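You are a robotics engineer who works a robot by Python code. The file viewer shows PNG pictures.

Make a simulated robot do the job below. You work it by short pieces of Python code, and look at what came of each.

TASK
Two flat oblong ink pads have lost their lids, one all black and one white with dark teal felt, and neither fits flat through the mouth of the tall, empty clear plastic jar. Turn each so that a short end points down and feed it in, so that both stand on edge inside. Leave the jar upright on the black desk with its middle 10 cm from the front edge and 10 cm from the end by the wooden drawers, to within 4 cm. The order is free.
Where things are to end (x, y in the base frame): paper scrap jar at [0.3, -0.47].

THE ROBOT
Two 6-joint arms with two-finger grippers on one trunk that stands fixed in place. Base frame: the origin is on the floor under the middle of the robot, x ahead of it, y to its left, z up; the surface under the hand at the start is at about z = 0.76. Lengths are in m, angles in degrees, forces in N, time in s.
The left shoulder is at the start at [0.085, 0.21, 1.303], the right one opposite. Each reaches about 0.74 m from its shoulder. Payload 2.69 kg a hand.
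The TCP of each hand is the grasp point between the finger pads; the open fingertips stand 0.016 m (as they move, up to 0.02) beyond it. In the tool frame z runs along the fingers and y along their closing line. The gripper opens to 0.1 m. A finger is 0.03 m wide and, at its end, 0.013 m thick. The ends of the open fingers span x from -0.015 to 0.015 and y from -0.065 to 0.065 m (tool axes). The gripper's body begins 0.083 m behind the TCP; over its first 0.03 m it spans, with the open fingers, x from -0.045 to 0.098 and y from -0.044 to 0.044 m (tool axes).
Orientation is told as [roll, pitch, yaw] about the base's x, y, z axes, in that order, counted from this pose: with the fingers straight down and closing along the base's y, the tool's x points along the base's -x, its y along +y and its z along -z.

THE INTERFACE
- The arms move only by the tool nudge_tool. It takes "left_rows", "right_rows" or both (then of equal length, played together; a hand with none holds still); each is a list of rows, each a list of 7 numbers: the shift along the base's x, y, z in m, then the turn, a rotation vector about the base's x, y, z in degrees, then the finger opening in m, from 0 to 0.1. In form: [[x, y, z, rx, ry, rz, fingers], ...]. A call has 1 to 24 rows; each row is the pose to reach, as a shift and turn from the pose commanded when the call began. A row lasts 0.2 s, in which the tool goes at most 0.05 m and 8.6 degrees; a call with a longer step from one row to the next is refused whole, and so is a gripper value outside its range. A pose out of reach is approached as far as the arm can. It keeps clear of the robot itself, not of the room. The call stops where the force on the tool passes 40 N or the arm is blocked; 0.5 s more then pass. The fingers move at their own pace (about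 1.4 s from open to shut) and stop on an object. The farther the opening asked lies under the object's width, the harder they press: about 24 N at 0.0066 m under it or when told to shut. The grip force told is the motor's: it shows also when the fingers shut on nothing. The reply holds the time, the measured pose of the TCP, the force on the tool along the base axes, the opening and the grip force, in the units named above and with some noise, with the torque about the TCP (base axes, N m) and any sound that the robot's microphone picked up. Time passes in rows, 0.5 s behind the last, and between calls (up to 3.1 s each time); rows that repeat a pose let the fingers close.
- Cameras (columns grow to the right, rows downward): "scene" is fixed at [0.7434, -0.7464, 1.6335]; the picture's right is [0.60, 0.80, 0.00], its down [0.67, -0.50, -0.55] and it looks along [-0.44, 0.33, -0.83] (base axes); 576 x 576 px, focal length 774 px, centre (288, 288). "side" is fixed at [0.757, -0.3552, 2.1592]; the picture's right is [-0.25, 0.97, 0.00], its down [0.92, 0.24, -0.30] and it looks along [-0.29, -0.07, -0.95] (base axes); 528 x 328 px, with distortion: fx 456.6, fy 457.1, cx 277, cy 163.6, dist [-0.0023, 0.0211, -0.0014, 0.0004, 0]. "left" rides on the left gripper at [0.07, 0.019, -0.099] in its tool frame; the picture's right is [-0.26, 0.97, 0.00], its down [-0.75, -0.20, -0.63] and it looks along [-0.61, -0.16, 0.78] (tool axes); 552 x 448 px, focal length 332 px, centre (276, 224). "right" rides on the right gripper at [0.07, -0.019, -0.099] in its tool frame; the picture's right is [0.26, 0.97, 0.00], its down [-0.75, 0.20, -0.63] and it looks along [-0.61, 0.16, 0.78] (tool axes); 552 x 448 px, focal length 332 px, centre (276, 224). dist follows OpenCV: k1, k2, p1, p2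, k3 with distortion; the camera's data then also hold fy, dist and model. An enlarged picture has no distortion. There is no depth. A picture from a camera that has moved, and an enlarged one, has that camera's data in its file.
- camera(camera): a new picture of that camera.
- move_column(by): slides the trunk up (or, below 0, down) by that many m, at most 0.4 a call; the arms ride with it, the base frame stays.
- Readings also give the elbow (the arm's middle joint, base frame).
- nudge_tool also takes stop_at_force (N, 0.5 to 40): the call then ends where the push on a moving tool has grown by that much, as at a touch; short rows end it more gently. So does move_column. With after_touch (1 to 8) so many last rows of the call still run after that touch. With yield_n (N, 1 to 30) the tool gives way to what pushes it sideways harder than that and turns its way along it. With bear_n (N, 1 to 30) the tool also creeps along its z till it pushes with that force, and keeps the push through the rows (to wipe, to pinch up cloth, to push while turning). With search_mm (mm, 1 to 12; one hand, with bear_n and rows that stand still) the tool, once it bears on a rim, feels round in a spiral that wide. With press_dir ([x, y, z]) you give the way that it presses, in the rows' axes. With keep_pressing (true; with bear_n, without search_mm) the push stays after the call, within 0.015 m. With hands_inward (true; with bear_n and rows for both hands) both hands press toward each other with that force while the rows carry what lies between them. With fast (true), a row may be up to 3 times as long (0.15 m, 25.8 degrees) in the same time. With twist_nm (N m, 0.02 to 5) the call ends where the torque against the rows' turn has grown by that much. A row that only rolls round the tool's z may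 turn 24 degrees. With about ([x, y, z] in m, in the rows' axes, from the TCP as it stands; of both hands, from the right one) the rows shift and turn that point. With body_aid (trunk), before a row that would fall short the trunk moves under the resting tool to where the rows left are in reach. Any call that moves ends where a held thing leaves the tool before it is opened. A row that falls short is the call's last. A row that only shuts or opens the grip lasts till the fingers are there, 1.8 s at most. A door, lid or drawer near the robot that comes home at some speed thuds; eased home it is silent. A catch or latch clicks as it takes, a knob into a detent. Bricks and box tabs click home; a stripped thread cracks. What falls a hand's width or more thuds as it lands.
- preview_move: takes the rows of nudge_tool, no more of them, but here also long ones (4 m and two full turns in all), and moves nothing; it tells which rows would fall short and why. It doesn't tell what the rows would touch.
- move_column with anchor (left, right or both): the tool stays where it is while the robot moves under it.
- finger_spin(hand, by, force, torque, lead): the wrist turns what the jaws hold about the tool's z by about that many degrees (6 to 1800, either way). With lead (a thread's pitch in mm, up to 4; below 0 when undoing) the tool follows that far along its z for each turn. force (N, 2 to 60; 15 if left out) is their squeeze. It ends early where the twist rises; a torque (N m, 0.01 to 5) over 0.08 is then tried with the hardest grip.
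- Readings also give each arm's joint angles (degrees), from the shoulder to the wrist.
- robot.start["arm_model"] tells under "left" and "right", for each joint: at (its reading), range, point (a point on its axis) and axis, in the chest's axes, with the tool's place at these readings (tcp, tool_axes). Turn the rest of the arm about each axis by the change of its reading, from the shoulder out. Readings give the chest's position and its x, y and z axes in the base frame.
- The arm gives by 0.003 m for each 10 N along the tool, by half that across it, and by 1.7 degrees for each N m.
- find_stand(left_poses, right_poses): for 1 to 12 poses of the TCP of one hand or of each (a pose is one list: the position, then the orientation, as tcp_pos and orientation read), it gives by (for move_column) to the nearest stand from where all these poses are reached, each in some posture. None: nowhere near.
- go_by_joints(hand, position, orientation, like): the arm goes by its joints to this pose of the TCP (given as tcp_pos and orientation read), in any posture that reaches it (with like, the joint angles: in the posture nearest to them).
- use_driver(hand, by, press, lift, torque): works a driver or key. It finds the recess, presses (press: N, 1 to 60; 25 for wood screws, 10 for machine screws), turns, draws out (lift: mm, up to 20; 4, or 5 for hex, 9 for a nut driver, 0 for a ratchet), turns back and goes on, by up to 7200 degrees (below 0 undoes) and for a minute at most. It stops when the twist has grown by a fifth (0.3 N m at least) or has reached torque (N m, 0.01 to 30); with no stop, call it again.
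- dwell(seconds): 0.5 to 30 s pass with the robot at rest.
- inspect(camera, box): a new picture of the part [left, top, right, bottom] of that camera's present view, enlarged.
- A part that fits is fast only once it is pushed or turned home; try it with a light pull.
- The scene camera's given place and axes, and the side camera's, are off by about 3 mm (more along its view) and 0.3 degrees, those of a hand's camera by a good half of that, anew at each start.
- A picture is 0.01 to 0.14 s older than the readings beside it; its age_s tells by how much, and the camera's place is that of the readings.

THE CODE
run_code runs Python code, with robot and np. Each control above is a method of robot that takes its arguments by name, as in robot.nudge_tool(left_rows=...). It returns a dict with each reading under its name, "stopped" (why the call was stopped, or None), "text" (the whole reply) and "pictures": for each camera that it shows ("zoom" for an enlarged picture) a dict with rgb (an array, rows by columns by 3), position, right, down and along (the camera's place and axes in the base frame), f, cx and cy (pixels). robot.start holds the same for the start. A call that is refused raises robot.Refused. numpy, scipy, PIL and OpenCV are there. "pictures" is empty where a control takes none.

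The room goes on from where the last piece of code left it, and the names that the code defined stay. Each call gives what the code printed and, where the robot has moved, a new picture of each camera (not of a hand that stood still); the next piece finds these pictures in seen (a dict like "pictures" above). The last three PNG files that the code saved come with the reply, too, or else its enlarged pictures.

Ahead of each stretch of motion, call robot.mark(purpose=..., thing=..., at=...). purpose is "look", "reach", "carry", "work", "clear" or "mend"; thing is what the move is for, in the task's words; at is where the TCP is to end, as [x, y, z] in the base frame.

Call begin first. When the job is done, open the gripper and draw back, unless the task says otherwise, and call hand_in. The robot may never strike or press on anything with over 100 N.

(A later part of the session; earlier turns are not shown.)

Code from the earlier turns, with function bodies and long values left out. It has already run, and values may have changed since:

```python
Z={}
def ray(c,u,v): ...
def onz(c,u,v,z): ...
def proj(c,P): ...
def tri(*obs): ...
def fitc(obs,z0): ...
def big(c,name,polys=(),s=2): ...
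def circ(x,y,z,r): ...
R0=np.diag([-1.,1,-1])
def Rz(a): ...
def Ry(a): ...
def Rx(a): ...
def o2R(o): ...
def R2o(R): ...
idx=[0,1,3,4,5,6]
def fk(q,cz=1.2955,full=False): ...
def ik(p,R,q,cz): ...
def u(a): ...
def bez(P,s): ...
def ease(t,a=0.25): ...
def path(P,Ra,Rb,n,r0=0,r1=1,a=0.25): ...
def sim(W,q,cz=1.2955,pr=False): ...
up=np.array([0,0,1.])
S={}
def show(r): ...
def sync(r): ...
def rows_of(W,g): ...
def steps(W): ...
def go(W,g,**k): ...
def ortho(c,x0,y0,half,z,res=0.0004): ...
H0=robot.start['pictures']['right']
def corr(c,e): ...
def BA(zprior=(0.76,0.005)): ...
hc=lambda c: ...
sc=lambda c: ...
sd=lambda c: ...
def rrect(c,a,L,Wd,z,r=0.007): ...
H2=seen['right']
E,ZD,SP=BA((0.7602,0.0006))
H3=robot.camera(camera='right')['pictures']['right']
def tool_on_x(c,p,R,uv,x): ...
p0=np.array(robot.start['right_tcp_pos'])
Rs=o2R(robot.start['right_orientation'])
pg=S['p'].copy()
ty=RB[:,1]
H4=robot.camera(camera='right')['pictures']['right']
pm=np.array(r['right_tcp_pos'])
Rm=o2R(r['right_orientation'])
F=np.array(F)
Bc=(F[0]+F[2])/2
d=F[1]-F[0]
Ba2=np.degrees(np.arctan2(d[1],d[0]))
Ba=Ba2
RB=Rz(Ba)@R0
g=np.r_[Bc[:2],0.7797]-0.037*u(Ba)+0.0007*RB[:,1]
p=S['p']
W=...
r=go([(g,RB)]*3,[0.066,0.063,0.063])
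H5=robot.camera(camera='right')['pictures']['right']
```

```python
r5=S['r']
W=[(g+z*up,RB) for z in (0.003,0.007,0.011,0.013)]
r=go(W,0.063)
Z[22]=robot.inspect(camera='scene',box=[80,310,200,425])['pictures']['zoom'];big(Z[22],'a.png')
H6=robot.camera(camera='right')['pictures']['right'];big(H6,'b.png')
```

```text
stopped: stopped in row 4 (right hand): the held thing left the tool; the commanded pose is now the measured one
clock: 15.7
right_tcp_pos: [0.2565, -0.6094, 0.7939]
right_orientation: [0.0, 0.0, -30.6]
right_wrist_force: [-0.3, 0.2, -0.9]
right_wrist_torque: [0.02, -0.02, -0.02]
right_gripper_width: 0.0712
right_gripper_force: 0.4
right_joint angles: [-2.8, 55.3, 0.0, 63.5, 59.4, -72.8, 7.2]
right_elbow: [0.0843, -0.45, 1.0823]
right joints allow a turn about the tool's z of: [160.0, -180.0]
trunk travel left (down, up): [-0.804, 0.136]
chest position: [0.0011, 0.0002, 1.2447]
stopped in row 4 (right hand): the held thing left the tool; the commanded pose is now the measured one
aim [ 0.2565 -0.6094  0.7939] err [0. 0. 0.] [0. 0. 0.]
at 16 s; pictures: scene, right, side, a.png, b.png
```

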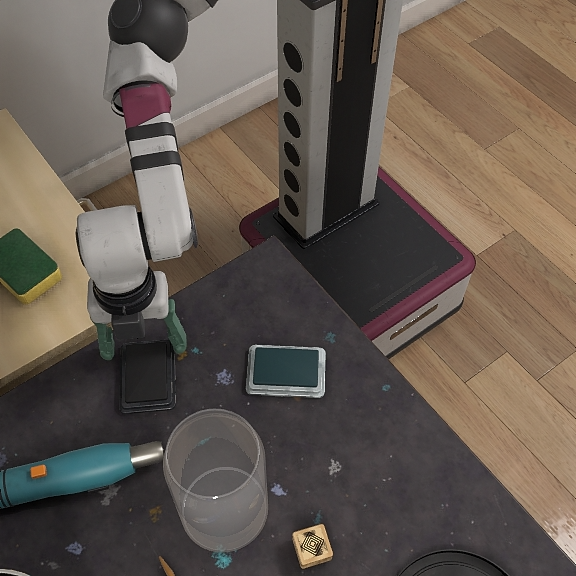

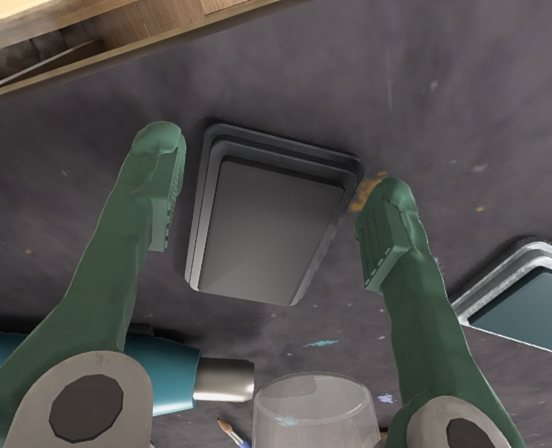

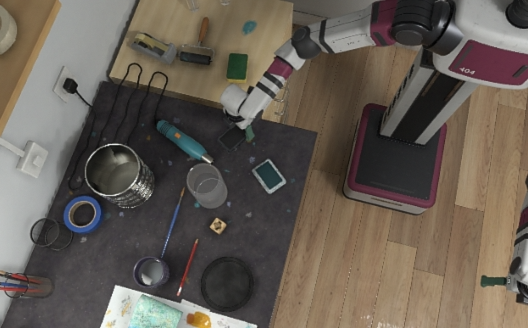

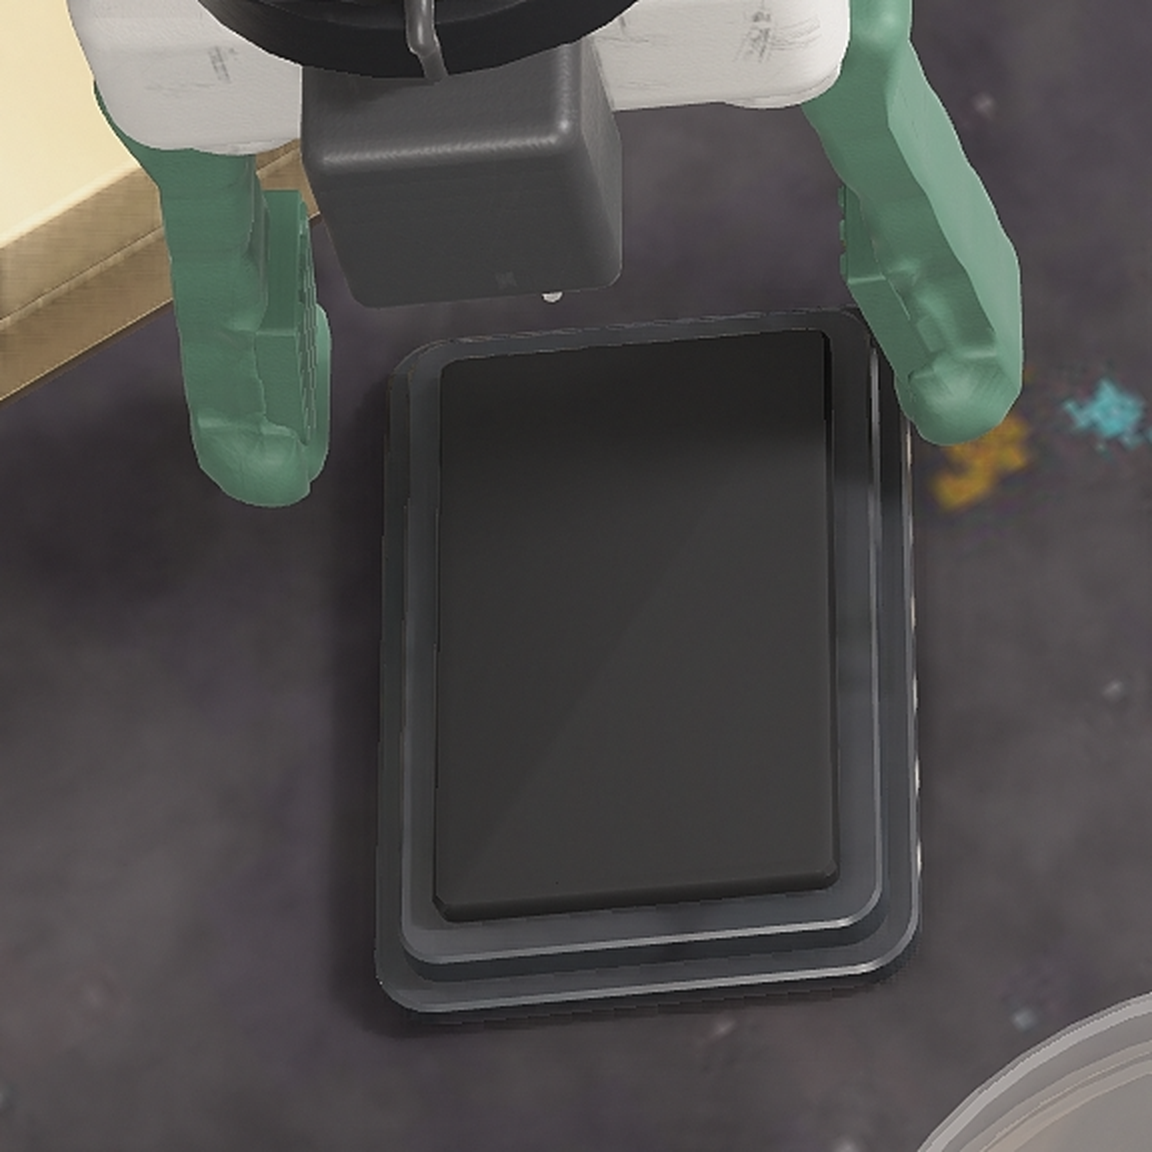

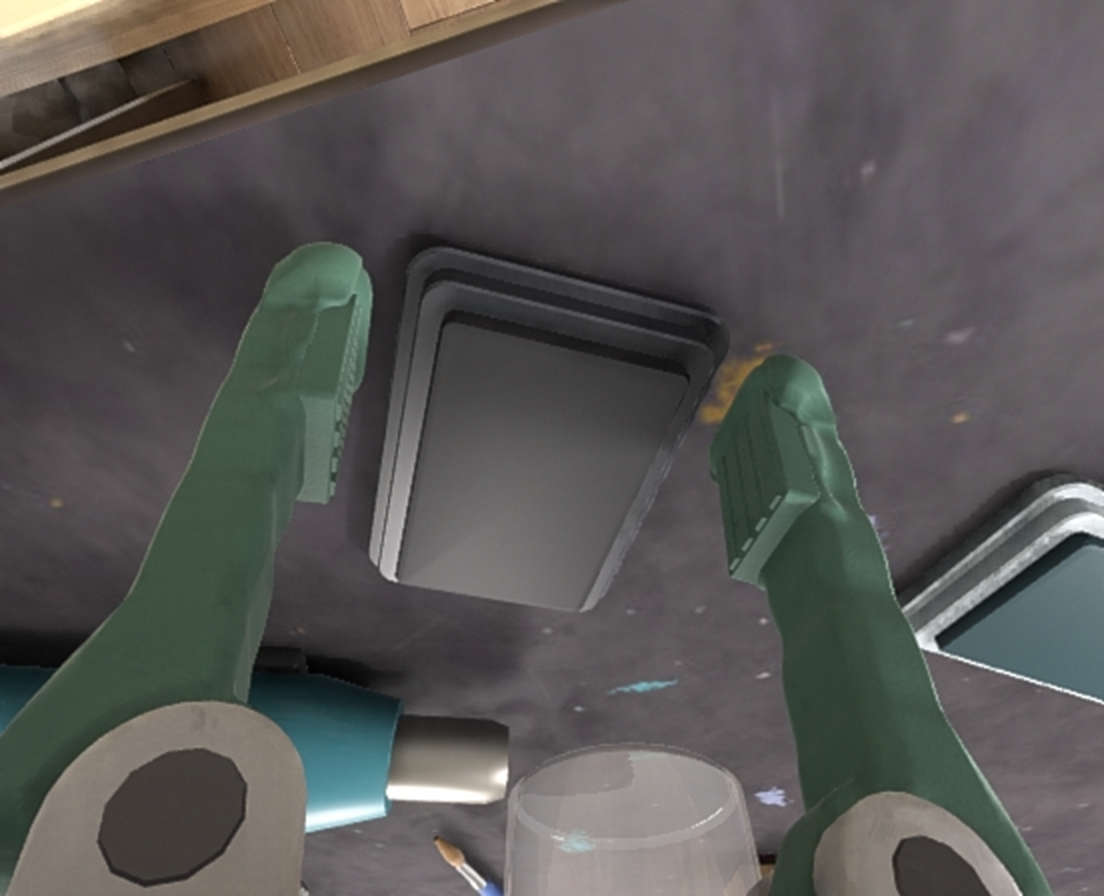

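```python
F=[]
for a,b in [((444,366),(447,322)),((439,901),(398,579)),((832,867),(581,609))]:
    X,e=tri((sc(Z[22]),a[0]/2,a[1]/2),(hc(H6),b[0]/2,b[1]/2));print(X,e);F.append(X)
F=np.array(F);Bc=(F[0]+F[2])/2;d=F[1]-F[0];Ba2=np.degrees(np.arctan2(d[1],d[0]));print(Bc,Ba2,S['R'].T@(Bc-S['p']))
assert abs(Ba2-Ba)<3
Ba=Ba2;RB=Rz(Ba)@R0
g=np.r_[Bc[:2],0.785]-0.036*u(Ba)
robot.mark(purpose='mend',thing='black ink pad',at=[float(x) for x in g])
W=[(g+0.005*up,RB),(g+0.0015*up,RB),(g,RB),(g,RB),(g,RB)]
r=go(W,[0.071,0.071,0.067,0.063,0.059])
Z[23]=robot.inspect(camera='scene',box=[80,310,200,425])['pictures']['zoom'];big(Z[23],'a.png')
H7=robot.camera(camera='right')['pictures']['right'];big(H7,'b.png')
```

```text
[ 0.2427 -0.6314  0.7746] [0.0005 0.0005]
[ 0.3092 -0.6708  0.7747] [0.0008 0.0008]
[ 0.3348 -0.6282  0.7743] [0.0006 0.0006]
[ 0.2887 -0.6298  0.7744] -30.63487036174394 [-0.0381 -0.0012  0.0195]
stopped: None
clock: 17.4
right_tcp_pos: [0.2589, -0.6139, 0.7861]
right_orientation: [0.4, -0.1, -30.6]
right_wrist_force: [0.0, -1.0, 4.5]
right_mean force: [0.31, -0.4, 2.37]
right_wrist_torque: [0.16, -0.06, 0.01]
right_gripper_width: 0.0596
right_gripper_force: 3.6
right_joint angles: [-0.3, 54.1, 0.0, 58.9, 58.8, -72.0, 4.3]
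right_elbow: [0.0969, -0.4444, 1.0792]
right joints allow a turn about the tool's z of: [160.0, -170.0]
trunk travel left (down, up): [-0.804, 0.136]
chest position: [-0.0003, -0.0003, 1.2445]
aim [ 0.2578 -0.6115  0.785 ] err [ 0.0011 -0.0024  0.0011] [ 0.2933 -0.2898  0.0352]
at 17 s; pictures: scene, right, side, a.png, b.png
```

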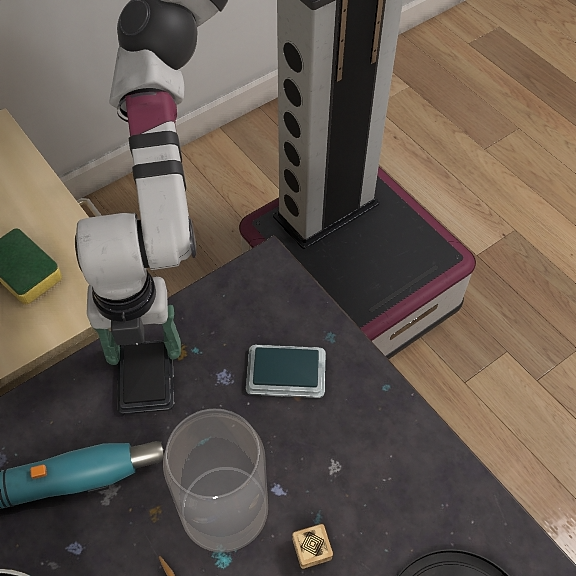

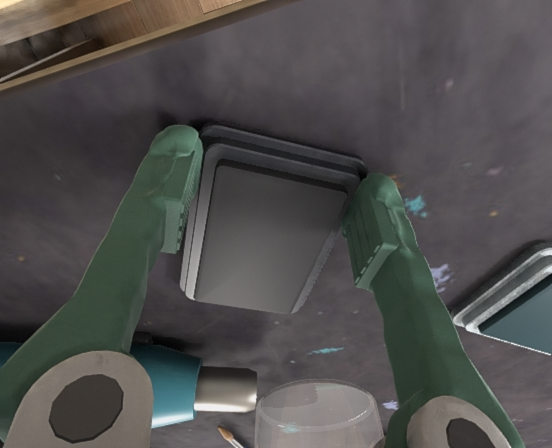

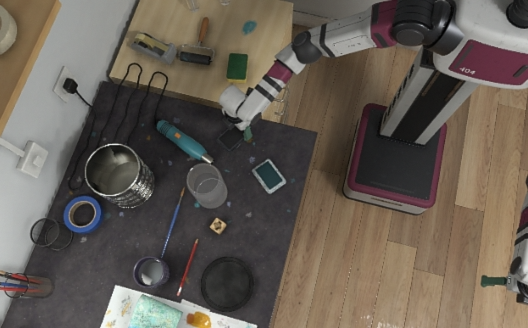

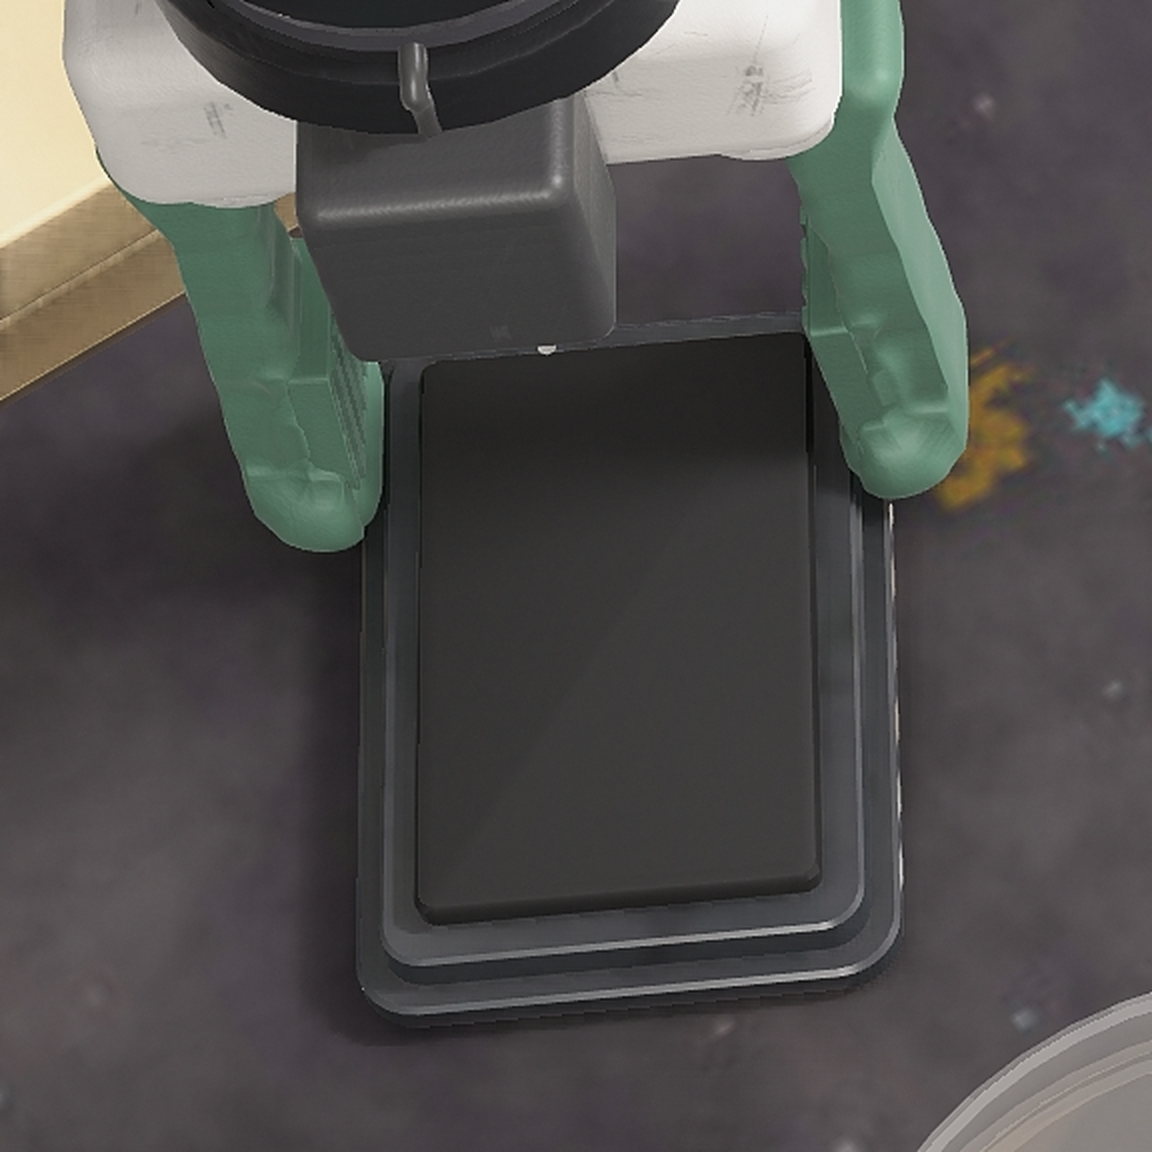

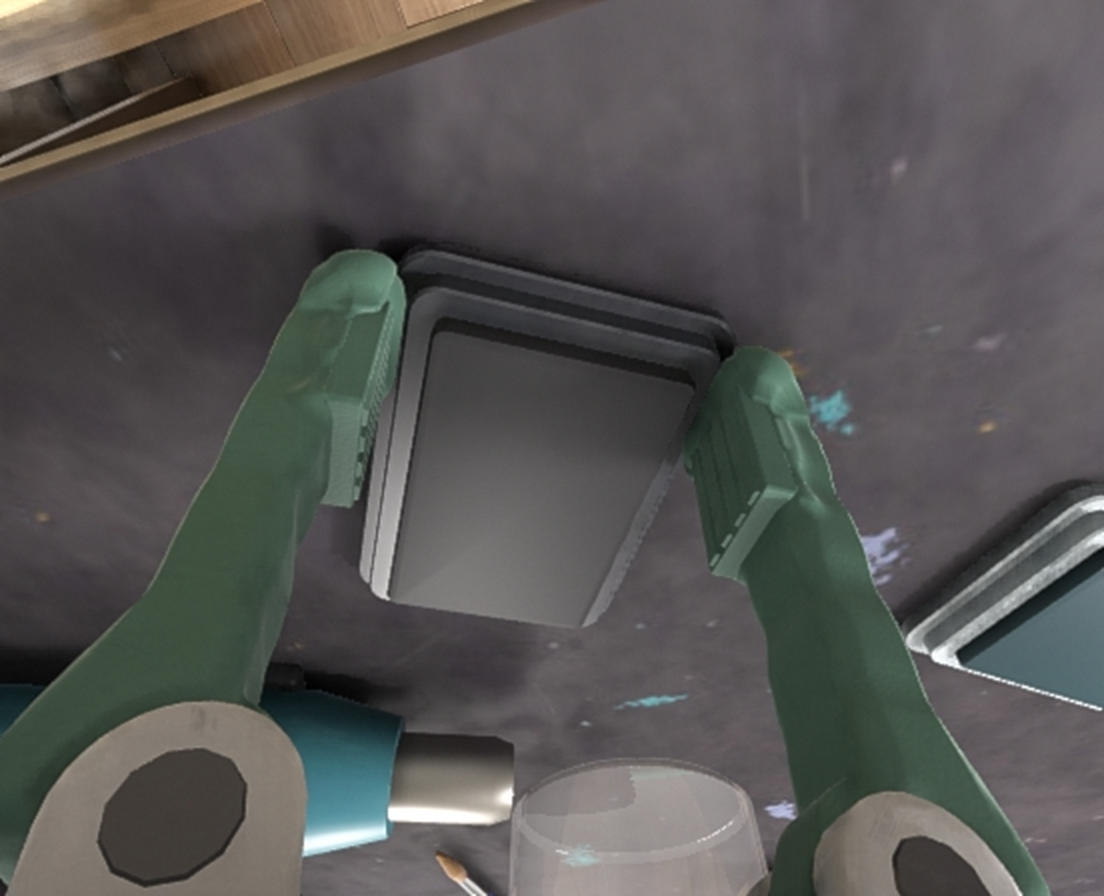

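```python
r7=S['r']
W=[(g+z*up,RB) for z in (0.004,0.010,0.015)]
r=go(W,0.059)
Z[24]=robot.inspect(camera='scene',box=[80,310,200,425])['pictures']['zoom'];big(Z[24],'a.png')
H8=robot.camera(camera='right')['pictures']['right'];big(H8,'b.png')
```

```text
stopped: stopped in row 3 (right hand): the held thing left the tool; the commanded pose is now the measured one
clock: 18.3
right_tcp_pos: [0.257, -0.6131, 0.7981]
right_orientation: [0.3, 0.0, -30.6]
right_wrist_force: [-0.2, -0.1, -0.7]
right_wrist_torque: [-0.02, 0.04, 0.01]
right_gripper_width: 0.0585
right_gripper_force: 0.1
right_joint angles: [-2.9, 56.2, 0.0, 64.0, 60.4, -73.3, 7.3]
right_elbow: [0.0847, -0.4543, 1.0852]
right joints allow a turn about the tool's z of: [160.0, -180.0]
trunk travel left (down, up): [-0.804, 0.136]
chest position: [-0.0003, -0.0002, 1.2459]
stopped in row 3 (right hand): the held thing left the tool; the commanded pose is now the measured one
aim [ 0.257  -0.6131  0.7981] err [0. 0. 0.] [0. 0. 0.]
at 18 s; pictures: scene, right, side, a.png, b.png
```

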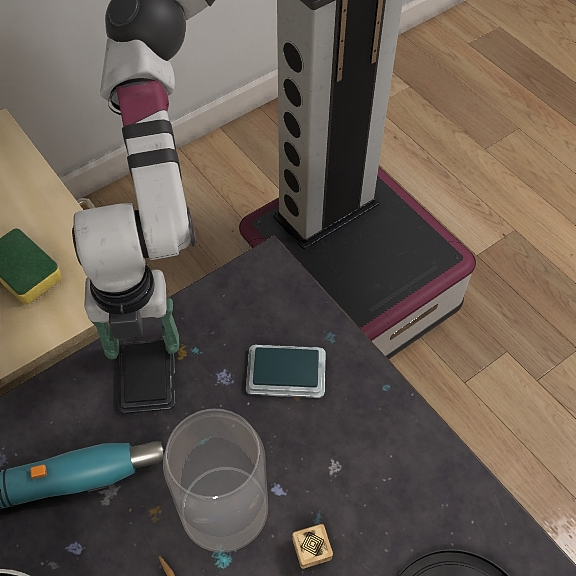

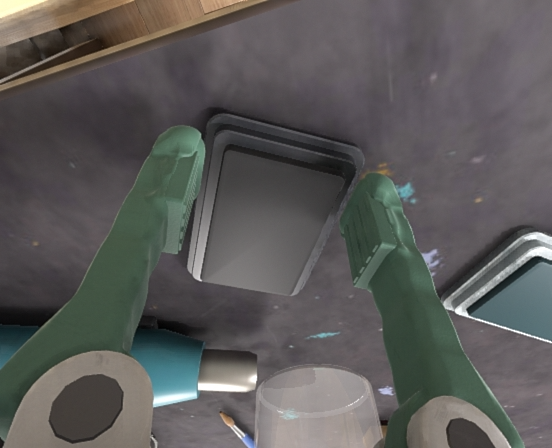

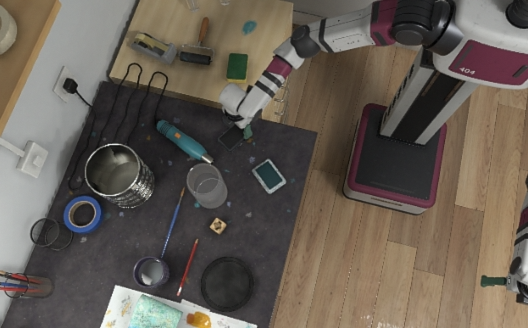

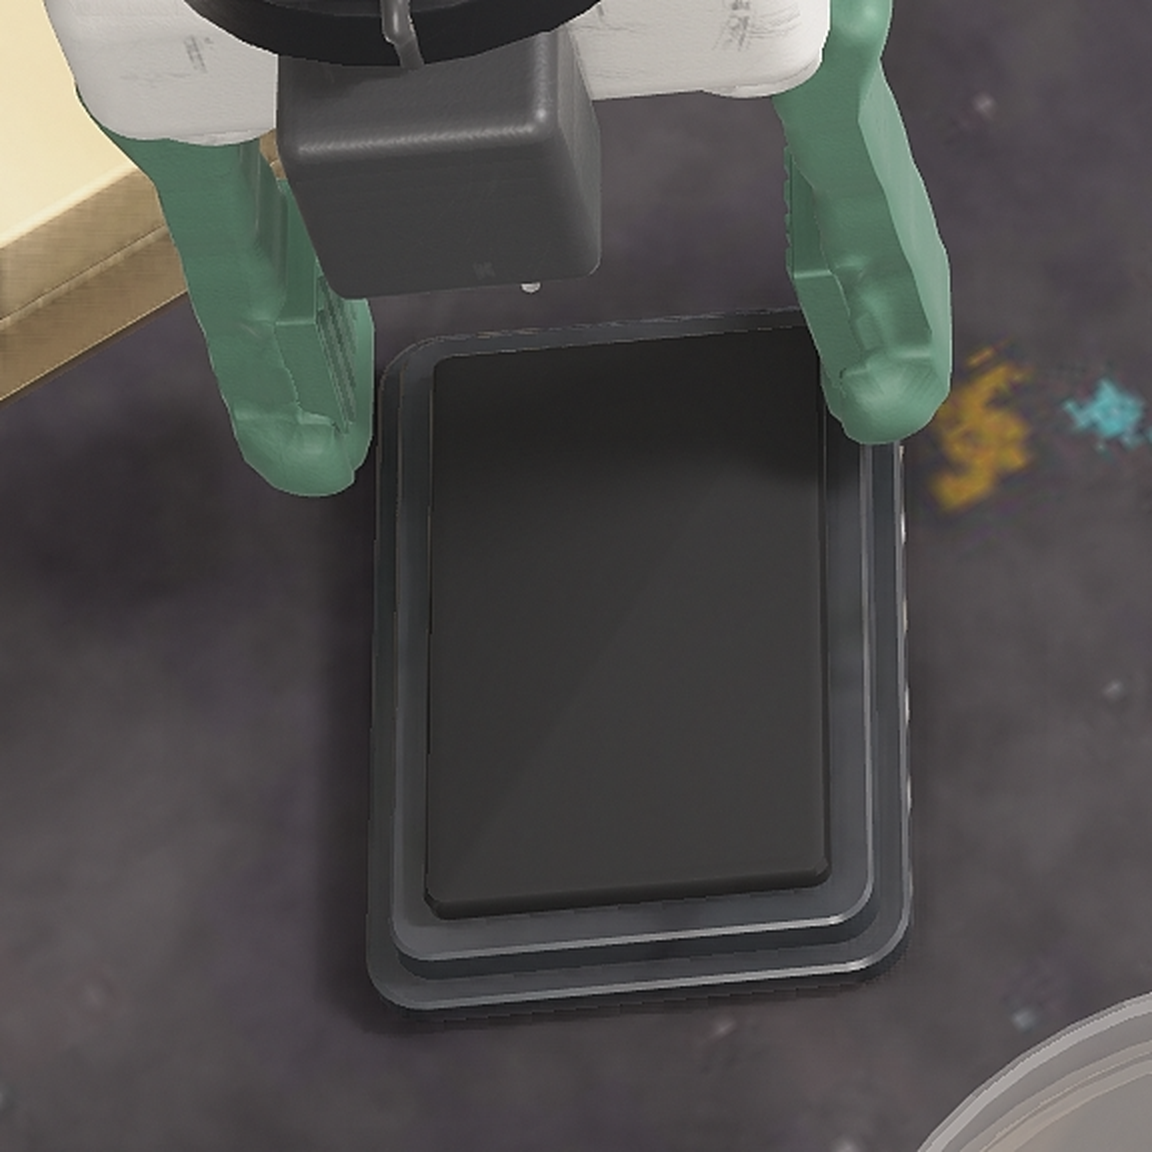

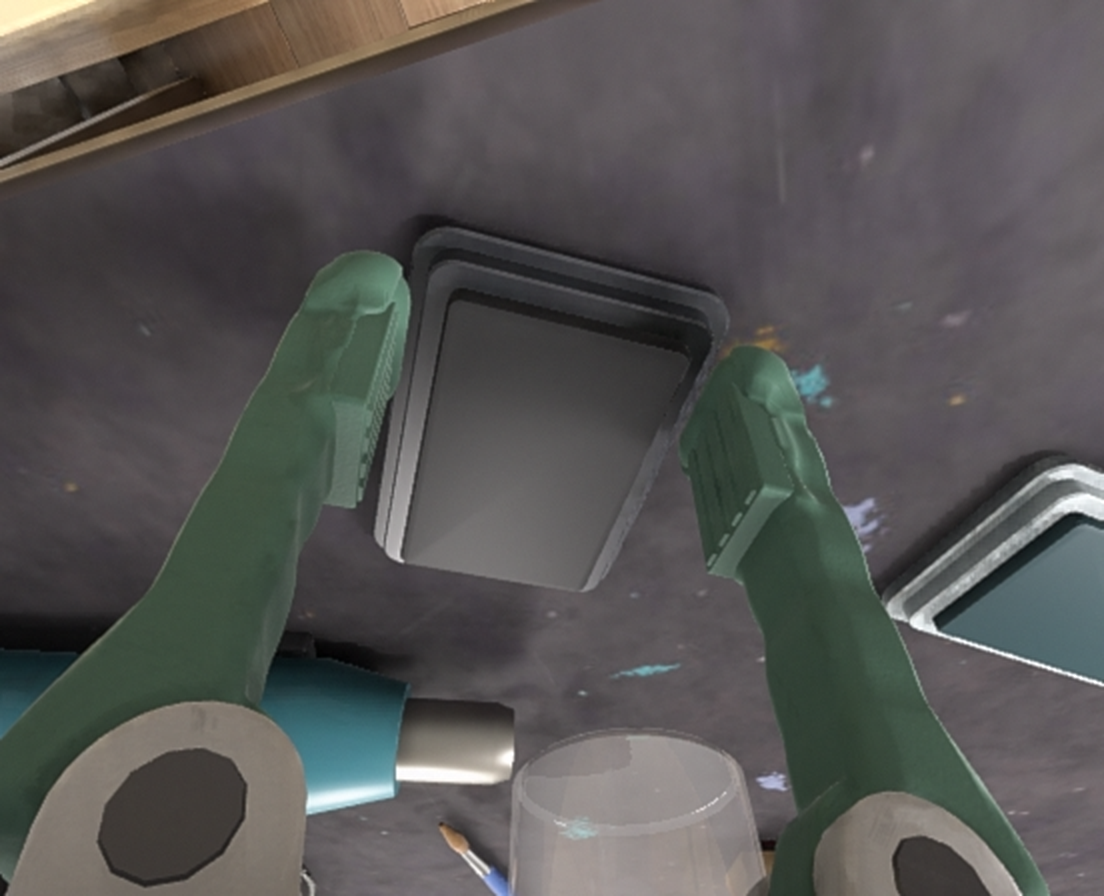

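```python
c=hc(H2)
print('H2 dark edge',[onz(c,a/2,b/2,ZD) for a,b in [(0,298),(500,147),(1010,2)]])
print('H2 light/dark',[onz(c,a/2,b/2,ZD) for a,b in [(0,278),(500,130),(930,0)]])
print('H2 outer',[onz(c,a/2,b/2,ZD-0.025) for a,b in [(0,255),(500,100),(840,0)]])
print('scene edge',[onz(sc(Z[1]),a,b,ZD) for a,b in [(0,259),(438,0)]])
c=hc(H0);print('H0 front dark',[onz(c,a,b,ZD) for a,b in [(335,0),(262,230)]],'outer',[onz(c,a,b,ZD) for a,b in [(344,0),(269,230)]])
Z[25]=robot.inspect(camera='scene',box=[60,180,300,340])['pictures']['zoom'];big(Z[25],'a.png')
Z[26]=robot.inspect(camera='side',box=[250,95,340,200])['pictures']['zoom'];big(Z[26],'b.png')
big(H0,'c.png')
print('handle',tri((sc(robot.start['pictures']['scene']),123,246),(sd(Z[9]),548/2,112/2)))
print('drawer corner',tri((sc(Z[1]),170,72),(sd(Z[4]),331,31)))
qn=np.array(S['r']['right_joint angles'])[idx]
for p,yw in [((0.222,-0.48,0.79),0),((0.18,-0.48,0.80),0),((0.18,-0.48,0.765),0),((0.38,-0.48,0.79),50),((0.42,-0.35,0.765),90),((0.38,-0.48,0.79),-130),((0.42,-0.35,0.765),-90)]:
    print(p,yw,*ik(np.array(p),Rz(yw)@R0,qn+[0,0,0,0,0,-yw-30],1.246))
```

```text
H2 dark edge [array([ 0.2018, -0.7167,  0.7604]), array([ 0.2017, -0.6168,  0.7604]), array([ 0.2028, -0.5396,  0.7604])]
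H2 light/dark [array([ 0.1984, -0.7136,  0.7604]), array([ 0.1992, -0.616 ,  0.7604]), array([ 0.1994, -0.5507,  0.7604])]
H2 outer [array([ 0.199 , -0.734 ,  0.7354]), array([ 0.1994, -0.6178,  0.7354]), array([ 0.2004, -0.5552,  0.7354])]
scene edge [array([ 0.205 , -0.6287,  0.7604]), array([ 0.2045, -0.4988,  0.7604])]
H0 front dark [array([ 0.2685, -0.3703,  0.7604]), array([ 0.5176, -0.3712,  0.7604])] outer [array([ 0.2666, -0.3633,  0.7604]), array([ 0.5153, -0.3627,  0.7604])]
handle (array([ 0.0244, -0.533 ,  0.6694]), array([0.0013, 0.0013]))
drawer corner (array([ 0.1817, -0.5663,  0.76  ]), array([0.0004, 0.0004]))
(0.222, -0.48, 0.79) 0 [-23.2516  47.558  105.0932  45.5718 -78.1292   4.3459] 4.161227068808547e-12
(0.18, -0.48, 0.8) 0 [-33.3683  52.4541 111.4645  47.6638 -71.7633   7.5214] 4.609062677255464e-13
(0.18, -0.48, 0.765) 0 [-29.1665  44.8431 103.546   43.0851 -71.8472   1.0492] 2.104606874947843e-13
(0.38, -0.48, 0.79) 50 [ 11.507   36.8218  73.4389  36.4031 -87.6953 -56.4739] 5.716861276908729e-13
(0.42, -0.35, 0.765) 90 [ 16.3106  16.5911  75.4674  16.6299 -91.6624 -89.3264] 3.8746947473712945e-13
(0.38, -0.48, 0.79) -130 [ 11.4942  36.8284  73.4515  36.4105 -87.6944 123.5282] 6.209092435642748e-13
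(0.42, -0.35, 0.765) -90 [ 16.3052  16.5999  75.4712  16.6383 -91.6615  90.671 ] 3.8047045610429786e-11
at 18 s; pictures: a.png, b.png, c.png
```

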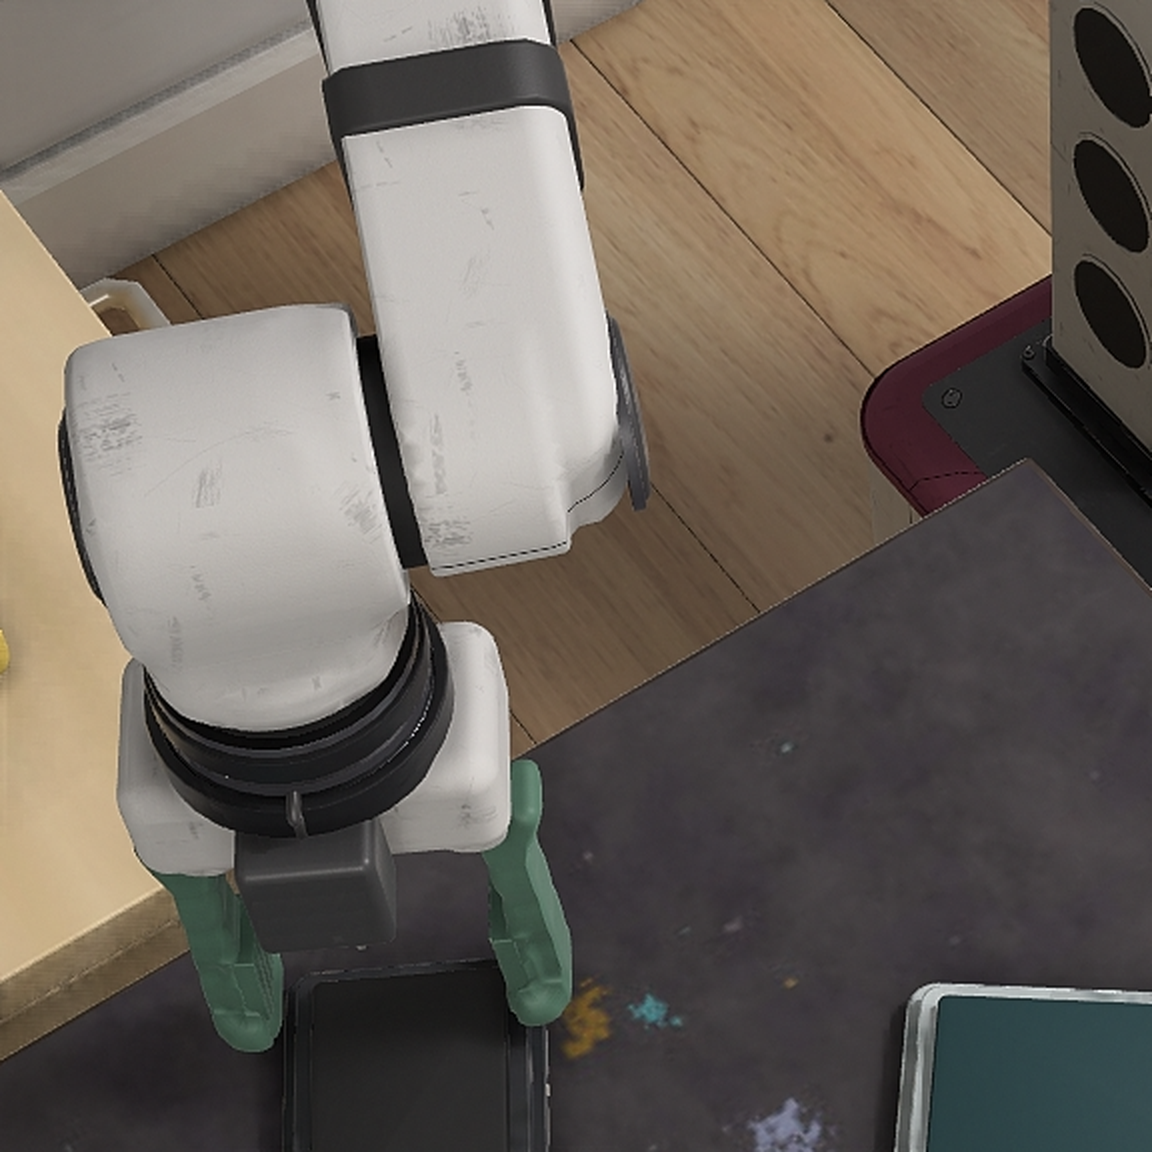

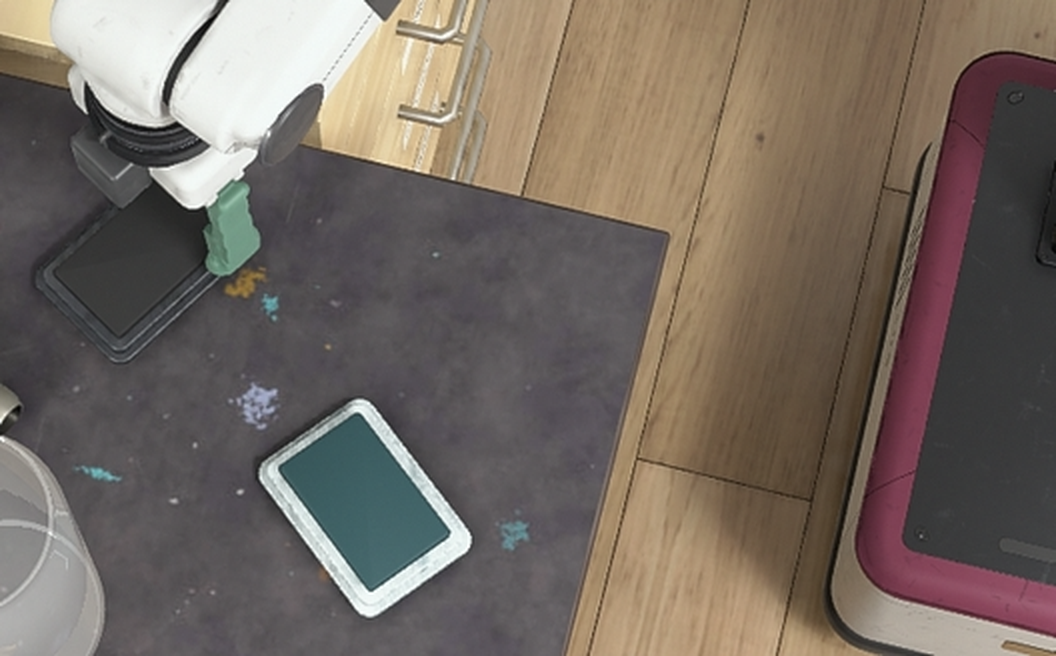

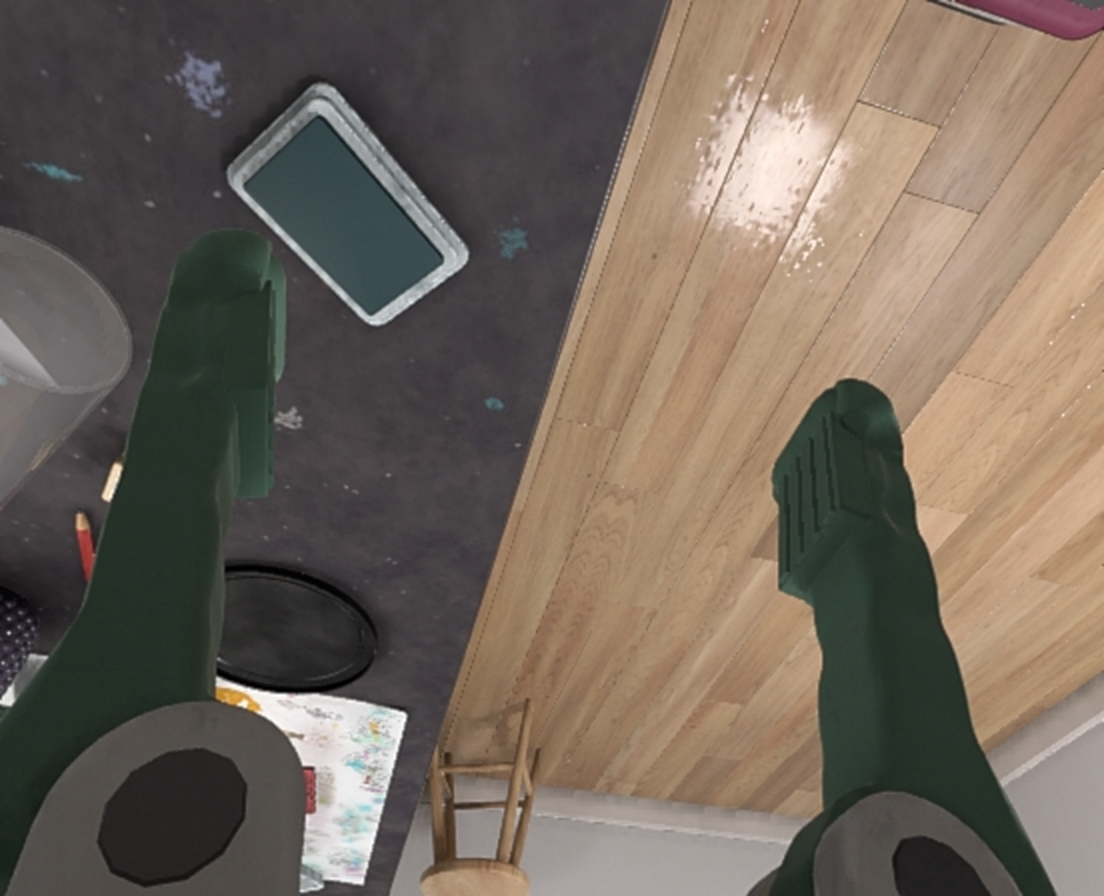

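```python
F=[]
for a,b in [((437,363),(455,292)),((429,898),(404,559)),((823,864),(582,588))]:
    X,e=tri((sc(Z[24]),a[0]/2,a[1]/2),(hc(H8),b[0]/2,b[1]/2));print(X,e);F.append(X)
F=np.array(F);Bc=(F[0]+F[2])/2;d=F[1]-F[0];Ba2=np.degrees(np.arctan2(d[1],d[0]));print(Bc,Ba2,S['R'].T@(Bc-S['p']))
assert abs(Ba2-Ba)<3
Ba=Ba2;RB=Rz(Ba)@R0
g=np.r_[Bc[:2],0.7925]-0.003*u(Ba)
robot.mark(purpose='reach',thing='black ink pad',at=[float(x) for x in g])
W=path([S['p'],np.r_[g[:2],0.801],np.r_[g[:2],0.799],g],S['R'],RB,5,0,0.6)
r=go(W,[0.055,0.05,0.0495,0.0495,0.0495])
Z[27]=robot.inspect(camera='scene',box=[80,310,200,425])['pictures']['zoom'];big(Z[27],'a.png')
H9=robot.camera(camera='right')['pictures']['right'];big(H9,'b.png')
```

```text
[ 0.2406 -0.6315  0.7726] [0.0004 0.0004]
[ 0.3082 -0.6714  0.7746] [0.0006 0.0006]
[ 0.3336 -0.6289  0.774 ] [0.0006 0.0006]
[ 0.2871 -0.6302  0.7733] -30.54913673395144 [-0.0346  0.0005  0.0248]
stopped: None
clock: 19.7
right_tcp_pos: [0.2835, -0.6289, 0.7949]
right_orientation: [0.0, 0.1, -30.6]
right_wrist_force: [-0.5, 0.7, 3.8]
right_wrist_torque: [0.11, -0.04, -0.01]
right_gripper_width: 0.0495
right_gripper_force: 0.0
right_joint angles: [11.2, 53.1, 0.0, 44.1, 55.6, -73.1, -3.1]
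right_elbow: [0.1477, -0.4383, 1.0844]
right joints allow a turn about the tool's z of: [170.0, -170.0]
trunk travel left (down, up): [-0.804, 0.136]
chest position: [-0.0006, 0.0015, 1.2454]
aim [ 0.2845 -0.6287  0.7925] err [-0.001  -0.0002  0.0024] [ 0.0509  0.0861 -0.0509]
at 20 s; pictures: scene, right, side, a.png, b.png
```

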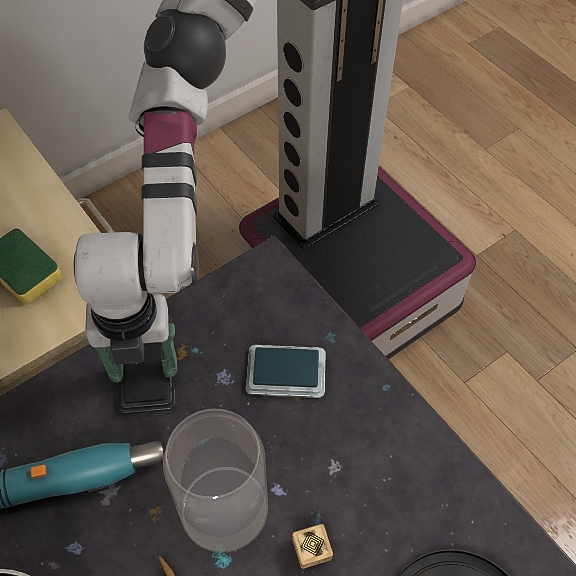

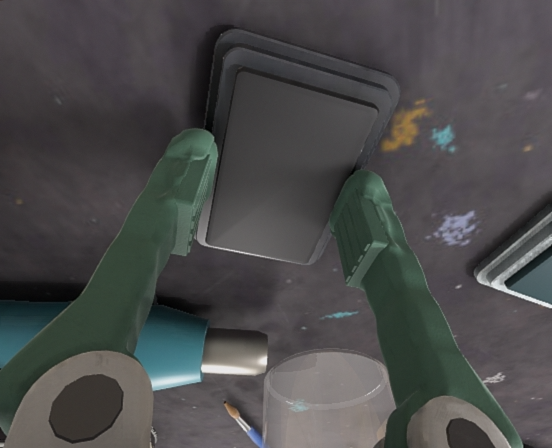

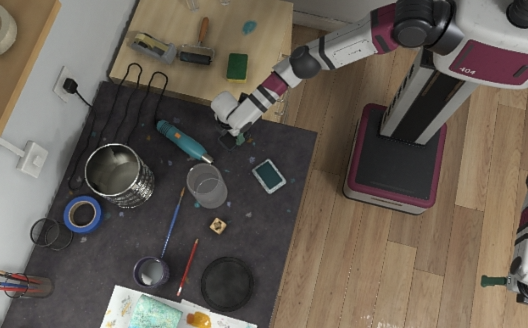

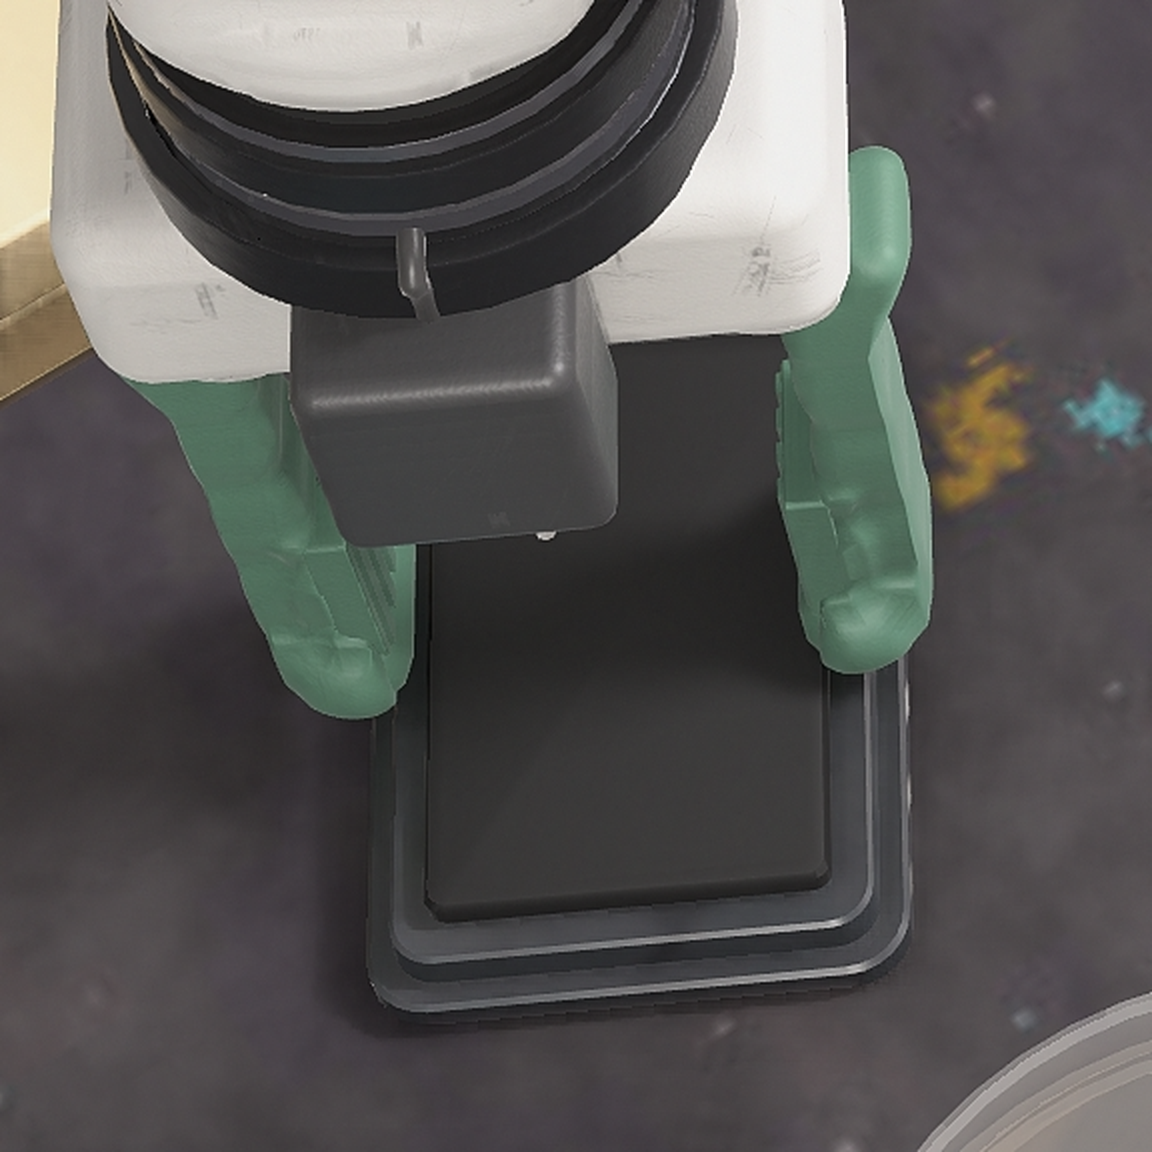

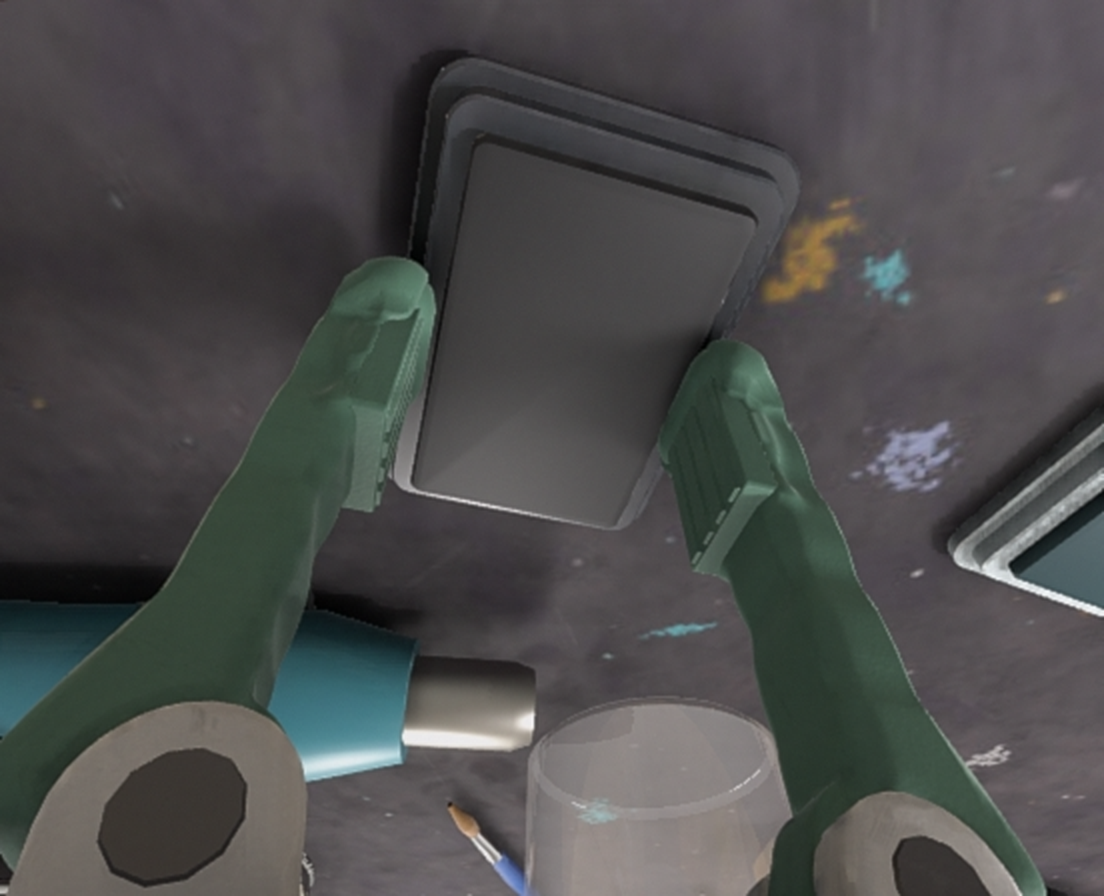

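```python
e=np.array([0.2165,-0.49,S['p'][2]])
robot.mark(purpose='work',thing='black ink pad',at=[float(x) for x in e])
W=path([S['p'],(S['p']+e)/2+[0.008,0.004,0],e],S['R'],R0,14,0,0.9)
print(steps(W))
r=go(W,0.0495,bear_n=5)
Z[28]=robot.inspect(camera='scene',box=[130,240,270,370])['pictures']['zoom'];big(Z[28],'a.png')
H10=robot.camera(camera='right')['pictures']['right'];big(H10,'b.png')
```

```text
(np.float64(0.014739753509268792), np.float64(3.2327128818996305))
stopped: None
clock: 22.9
right_tcp_pos: [0.2171, -0.4902, 0.7942]
right_orientation: [0.1, -0.4, 0.0]
right_wrist_force: [0.3, -1.9, 5.6]
right_wrist_torque: [0.14, 0.0, -0.03]
right_gripper_width: 0.0489
right_gripper_force: 0.0
right_joint angles: [-24.6, 50.1, 0.0, 105.0, 47.8, -76.0, 4.4]
right_elbow: [-0.0163, -0.4259, 1.071]
right joints allow a turn about the tool's z of: [160.0, -170.0]
trunk travel left (down, up): [-0.804, 0.136]
chest position: [-0.0003, 0.0011, 1.2453]
aim [ 0.2165 -0.49    0.7925] err [ 0.0006 -0.0002  0.0017] [ 0.1    -0.4     0.0003]
at 23 s; pictures: scene, right, side, a.png, b.png
```

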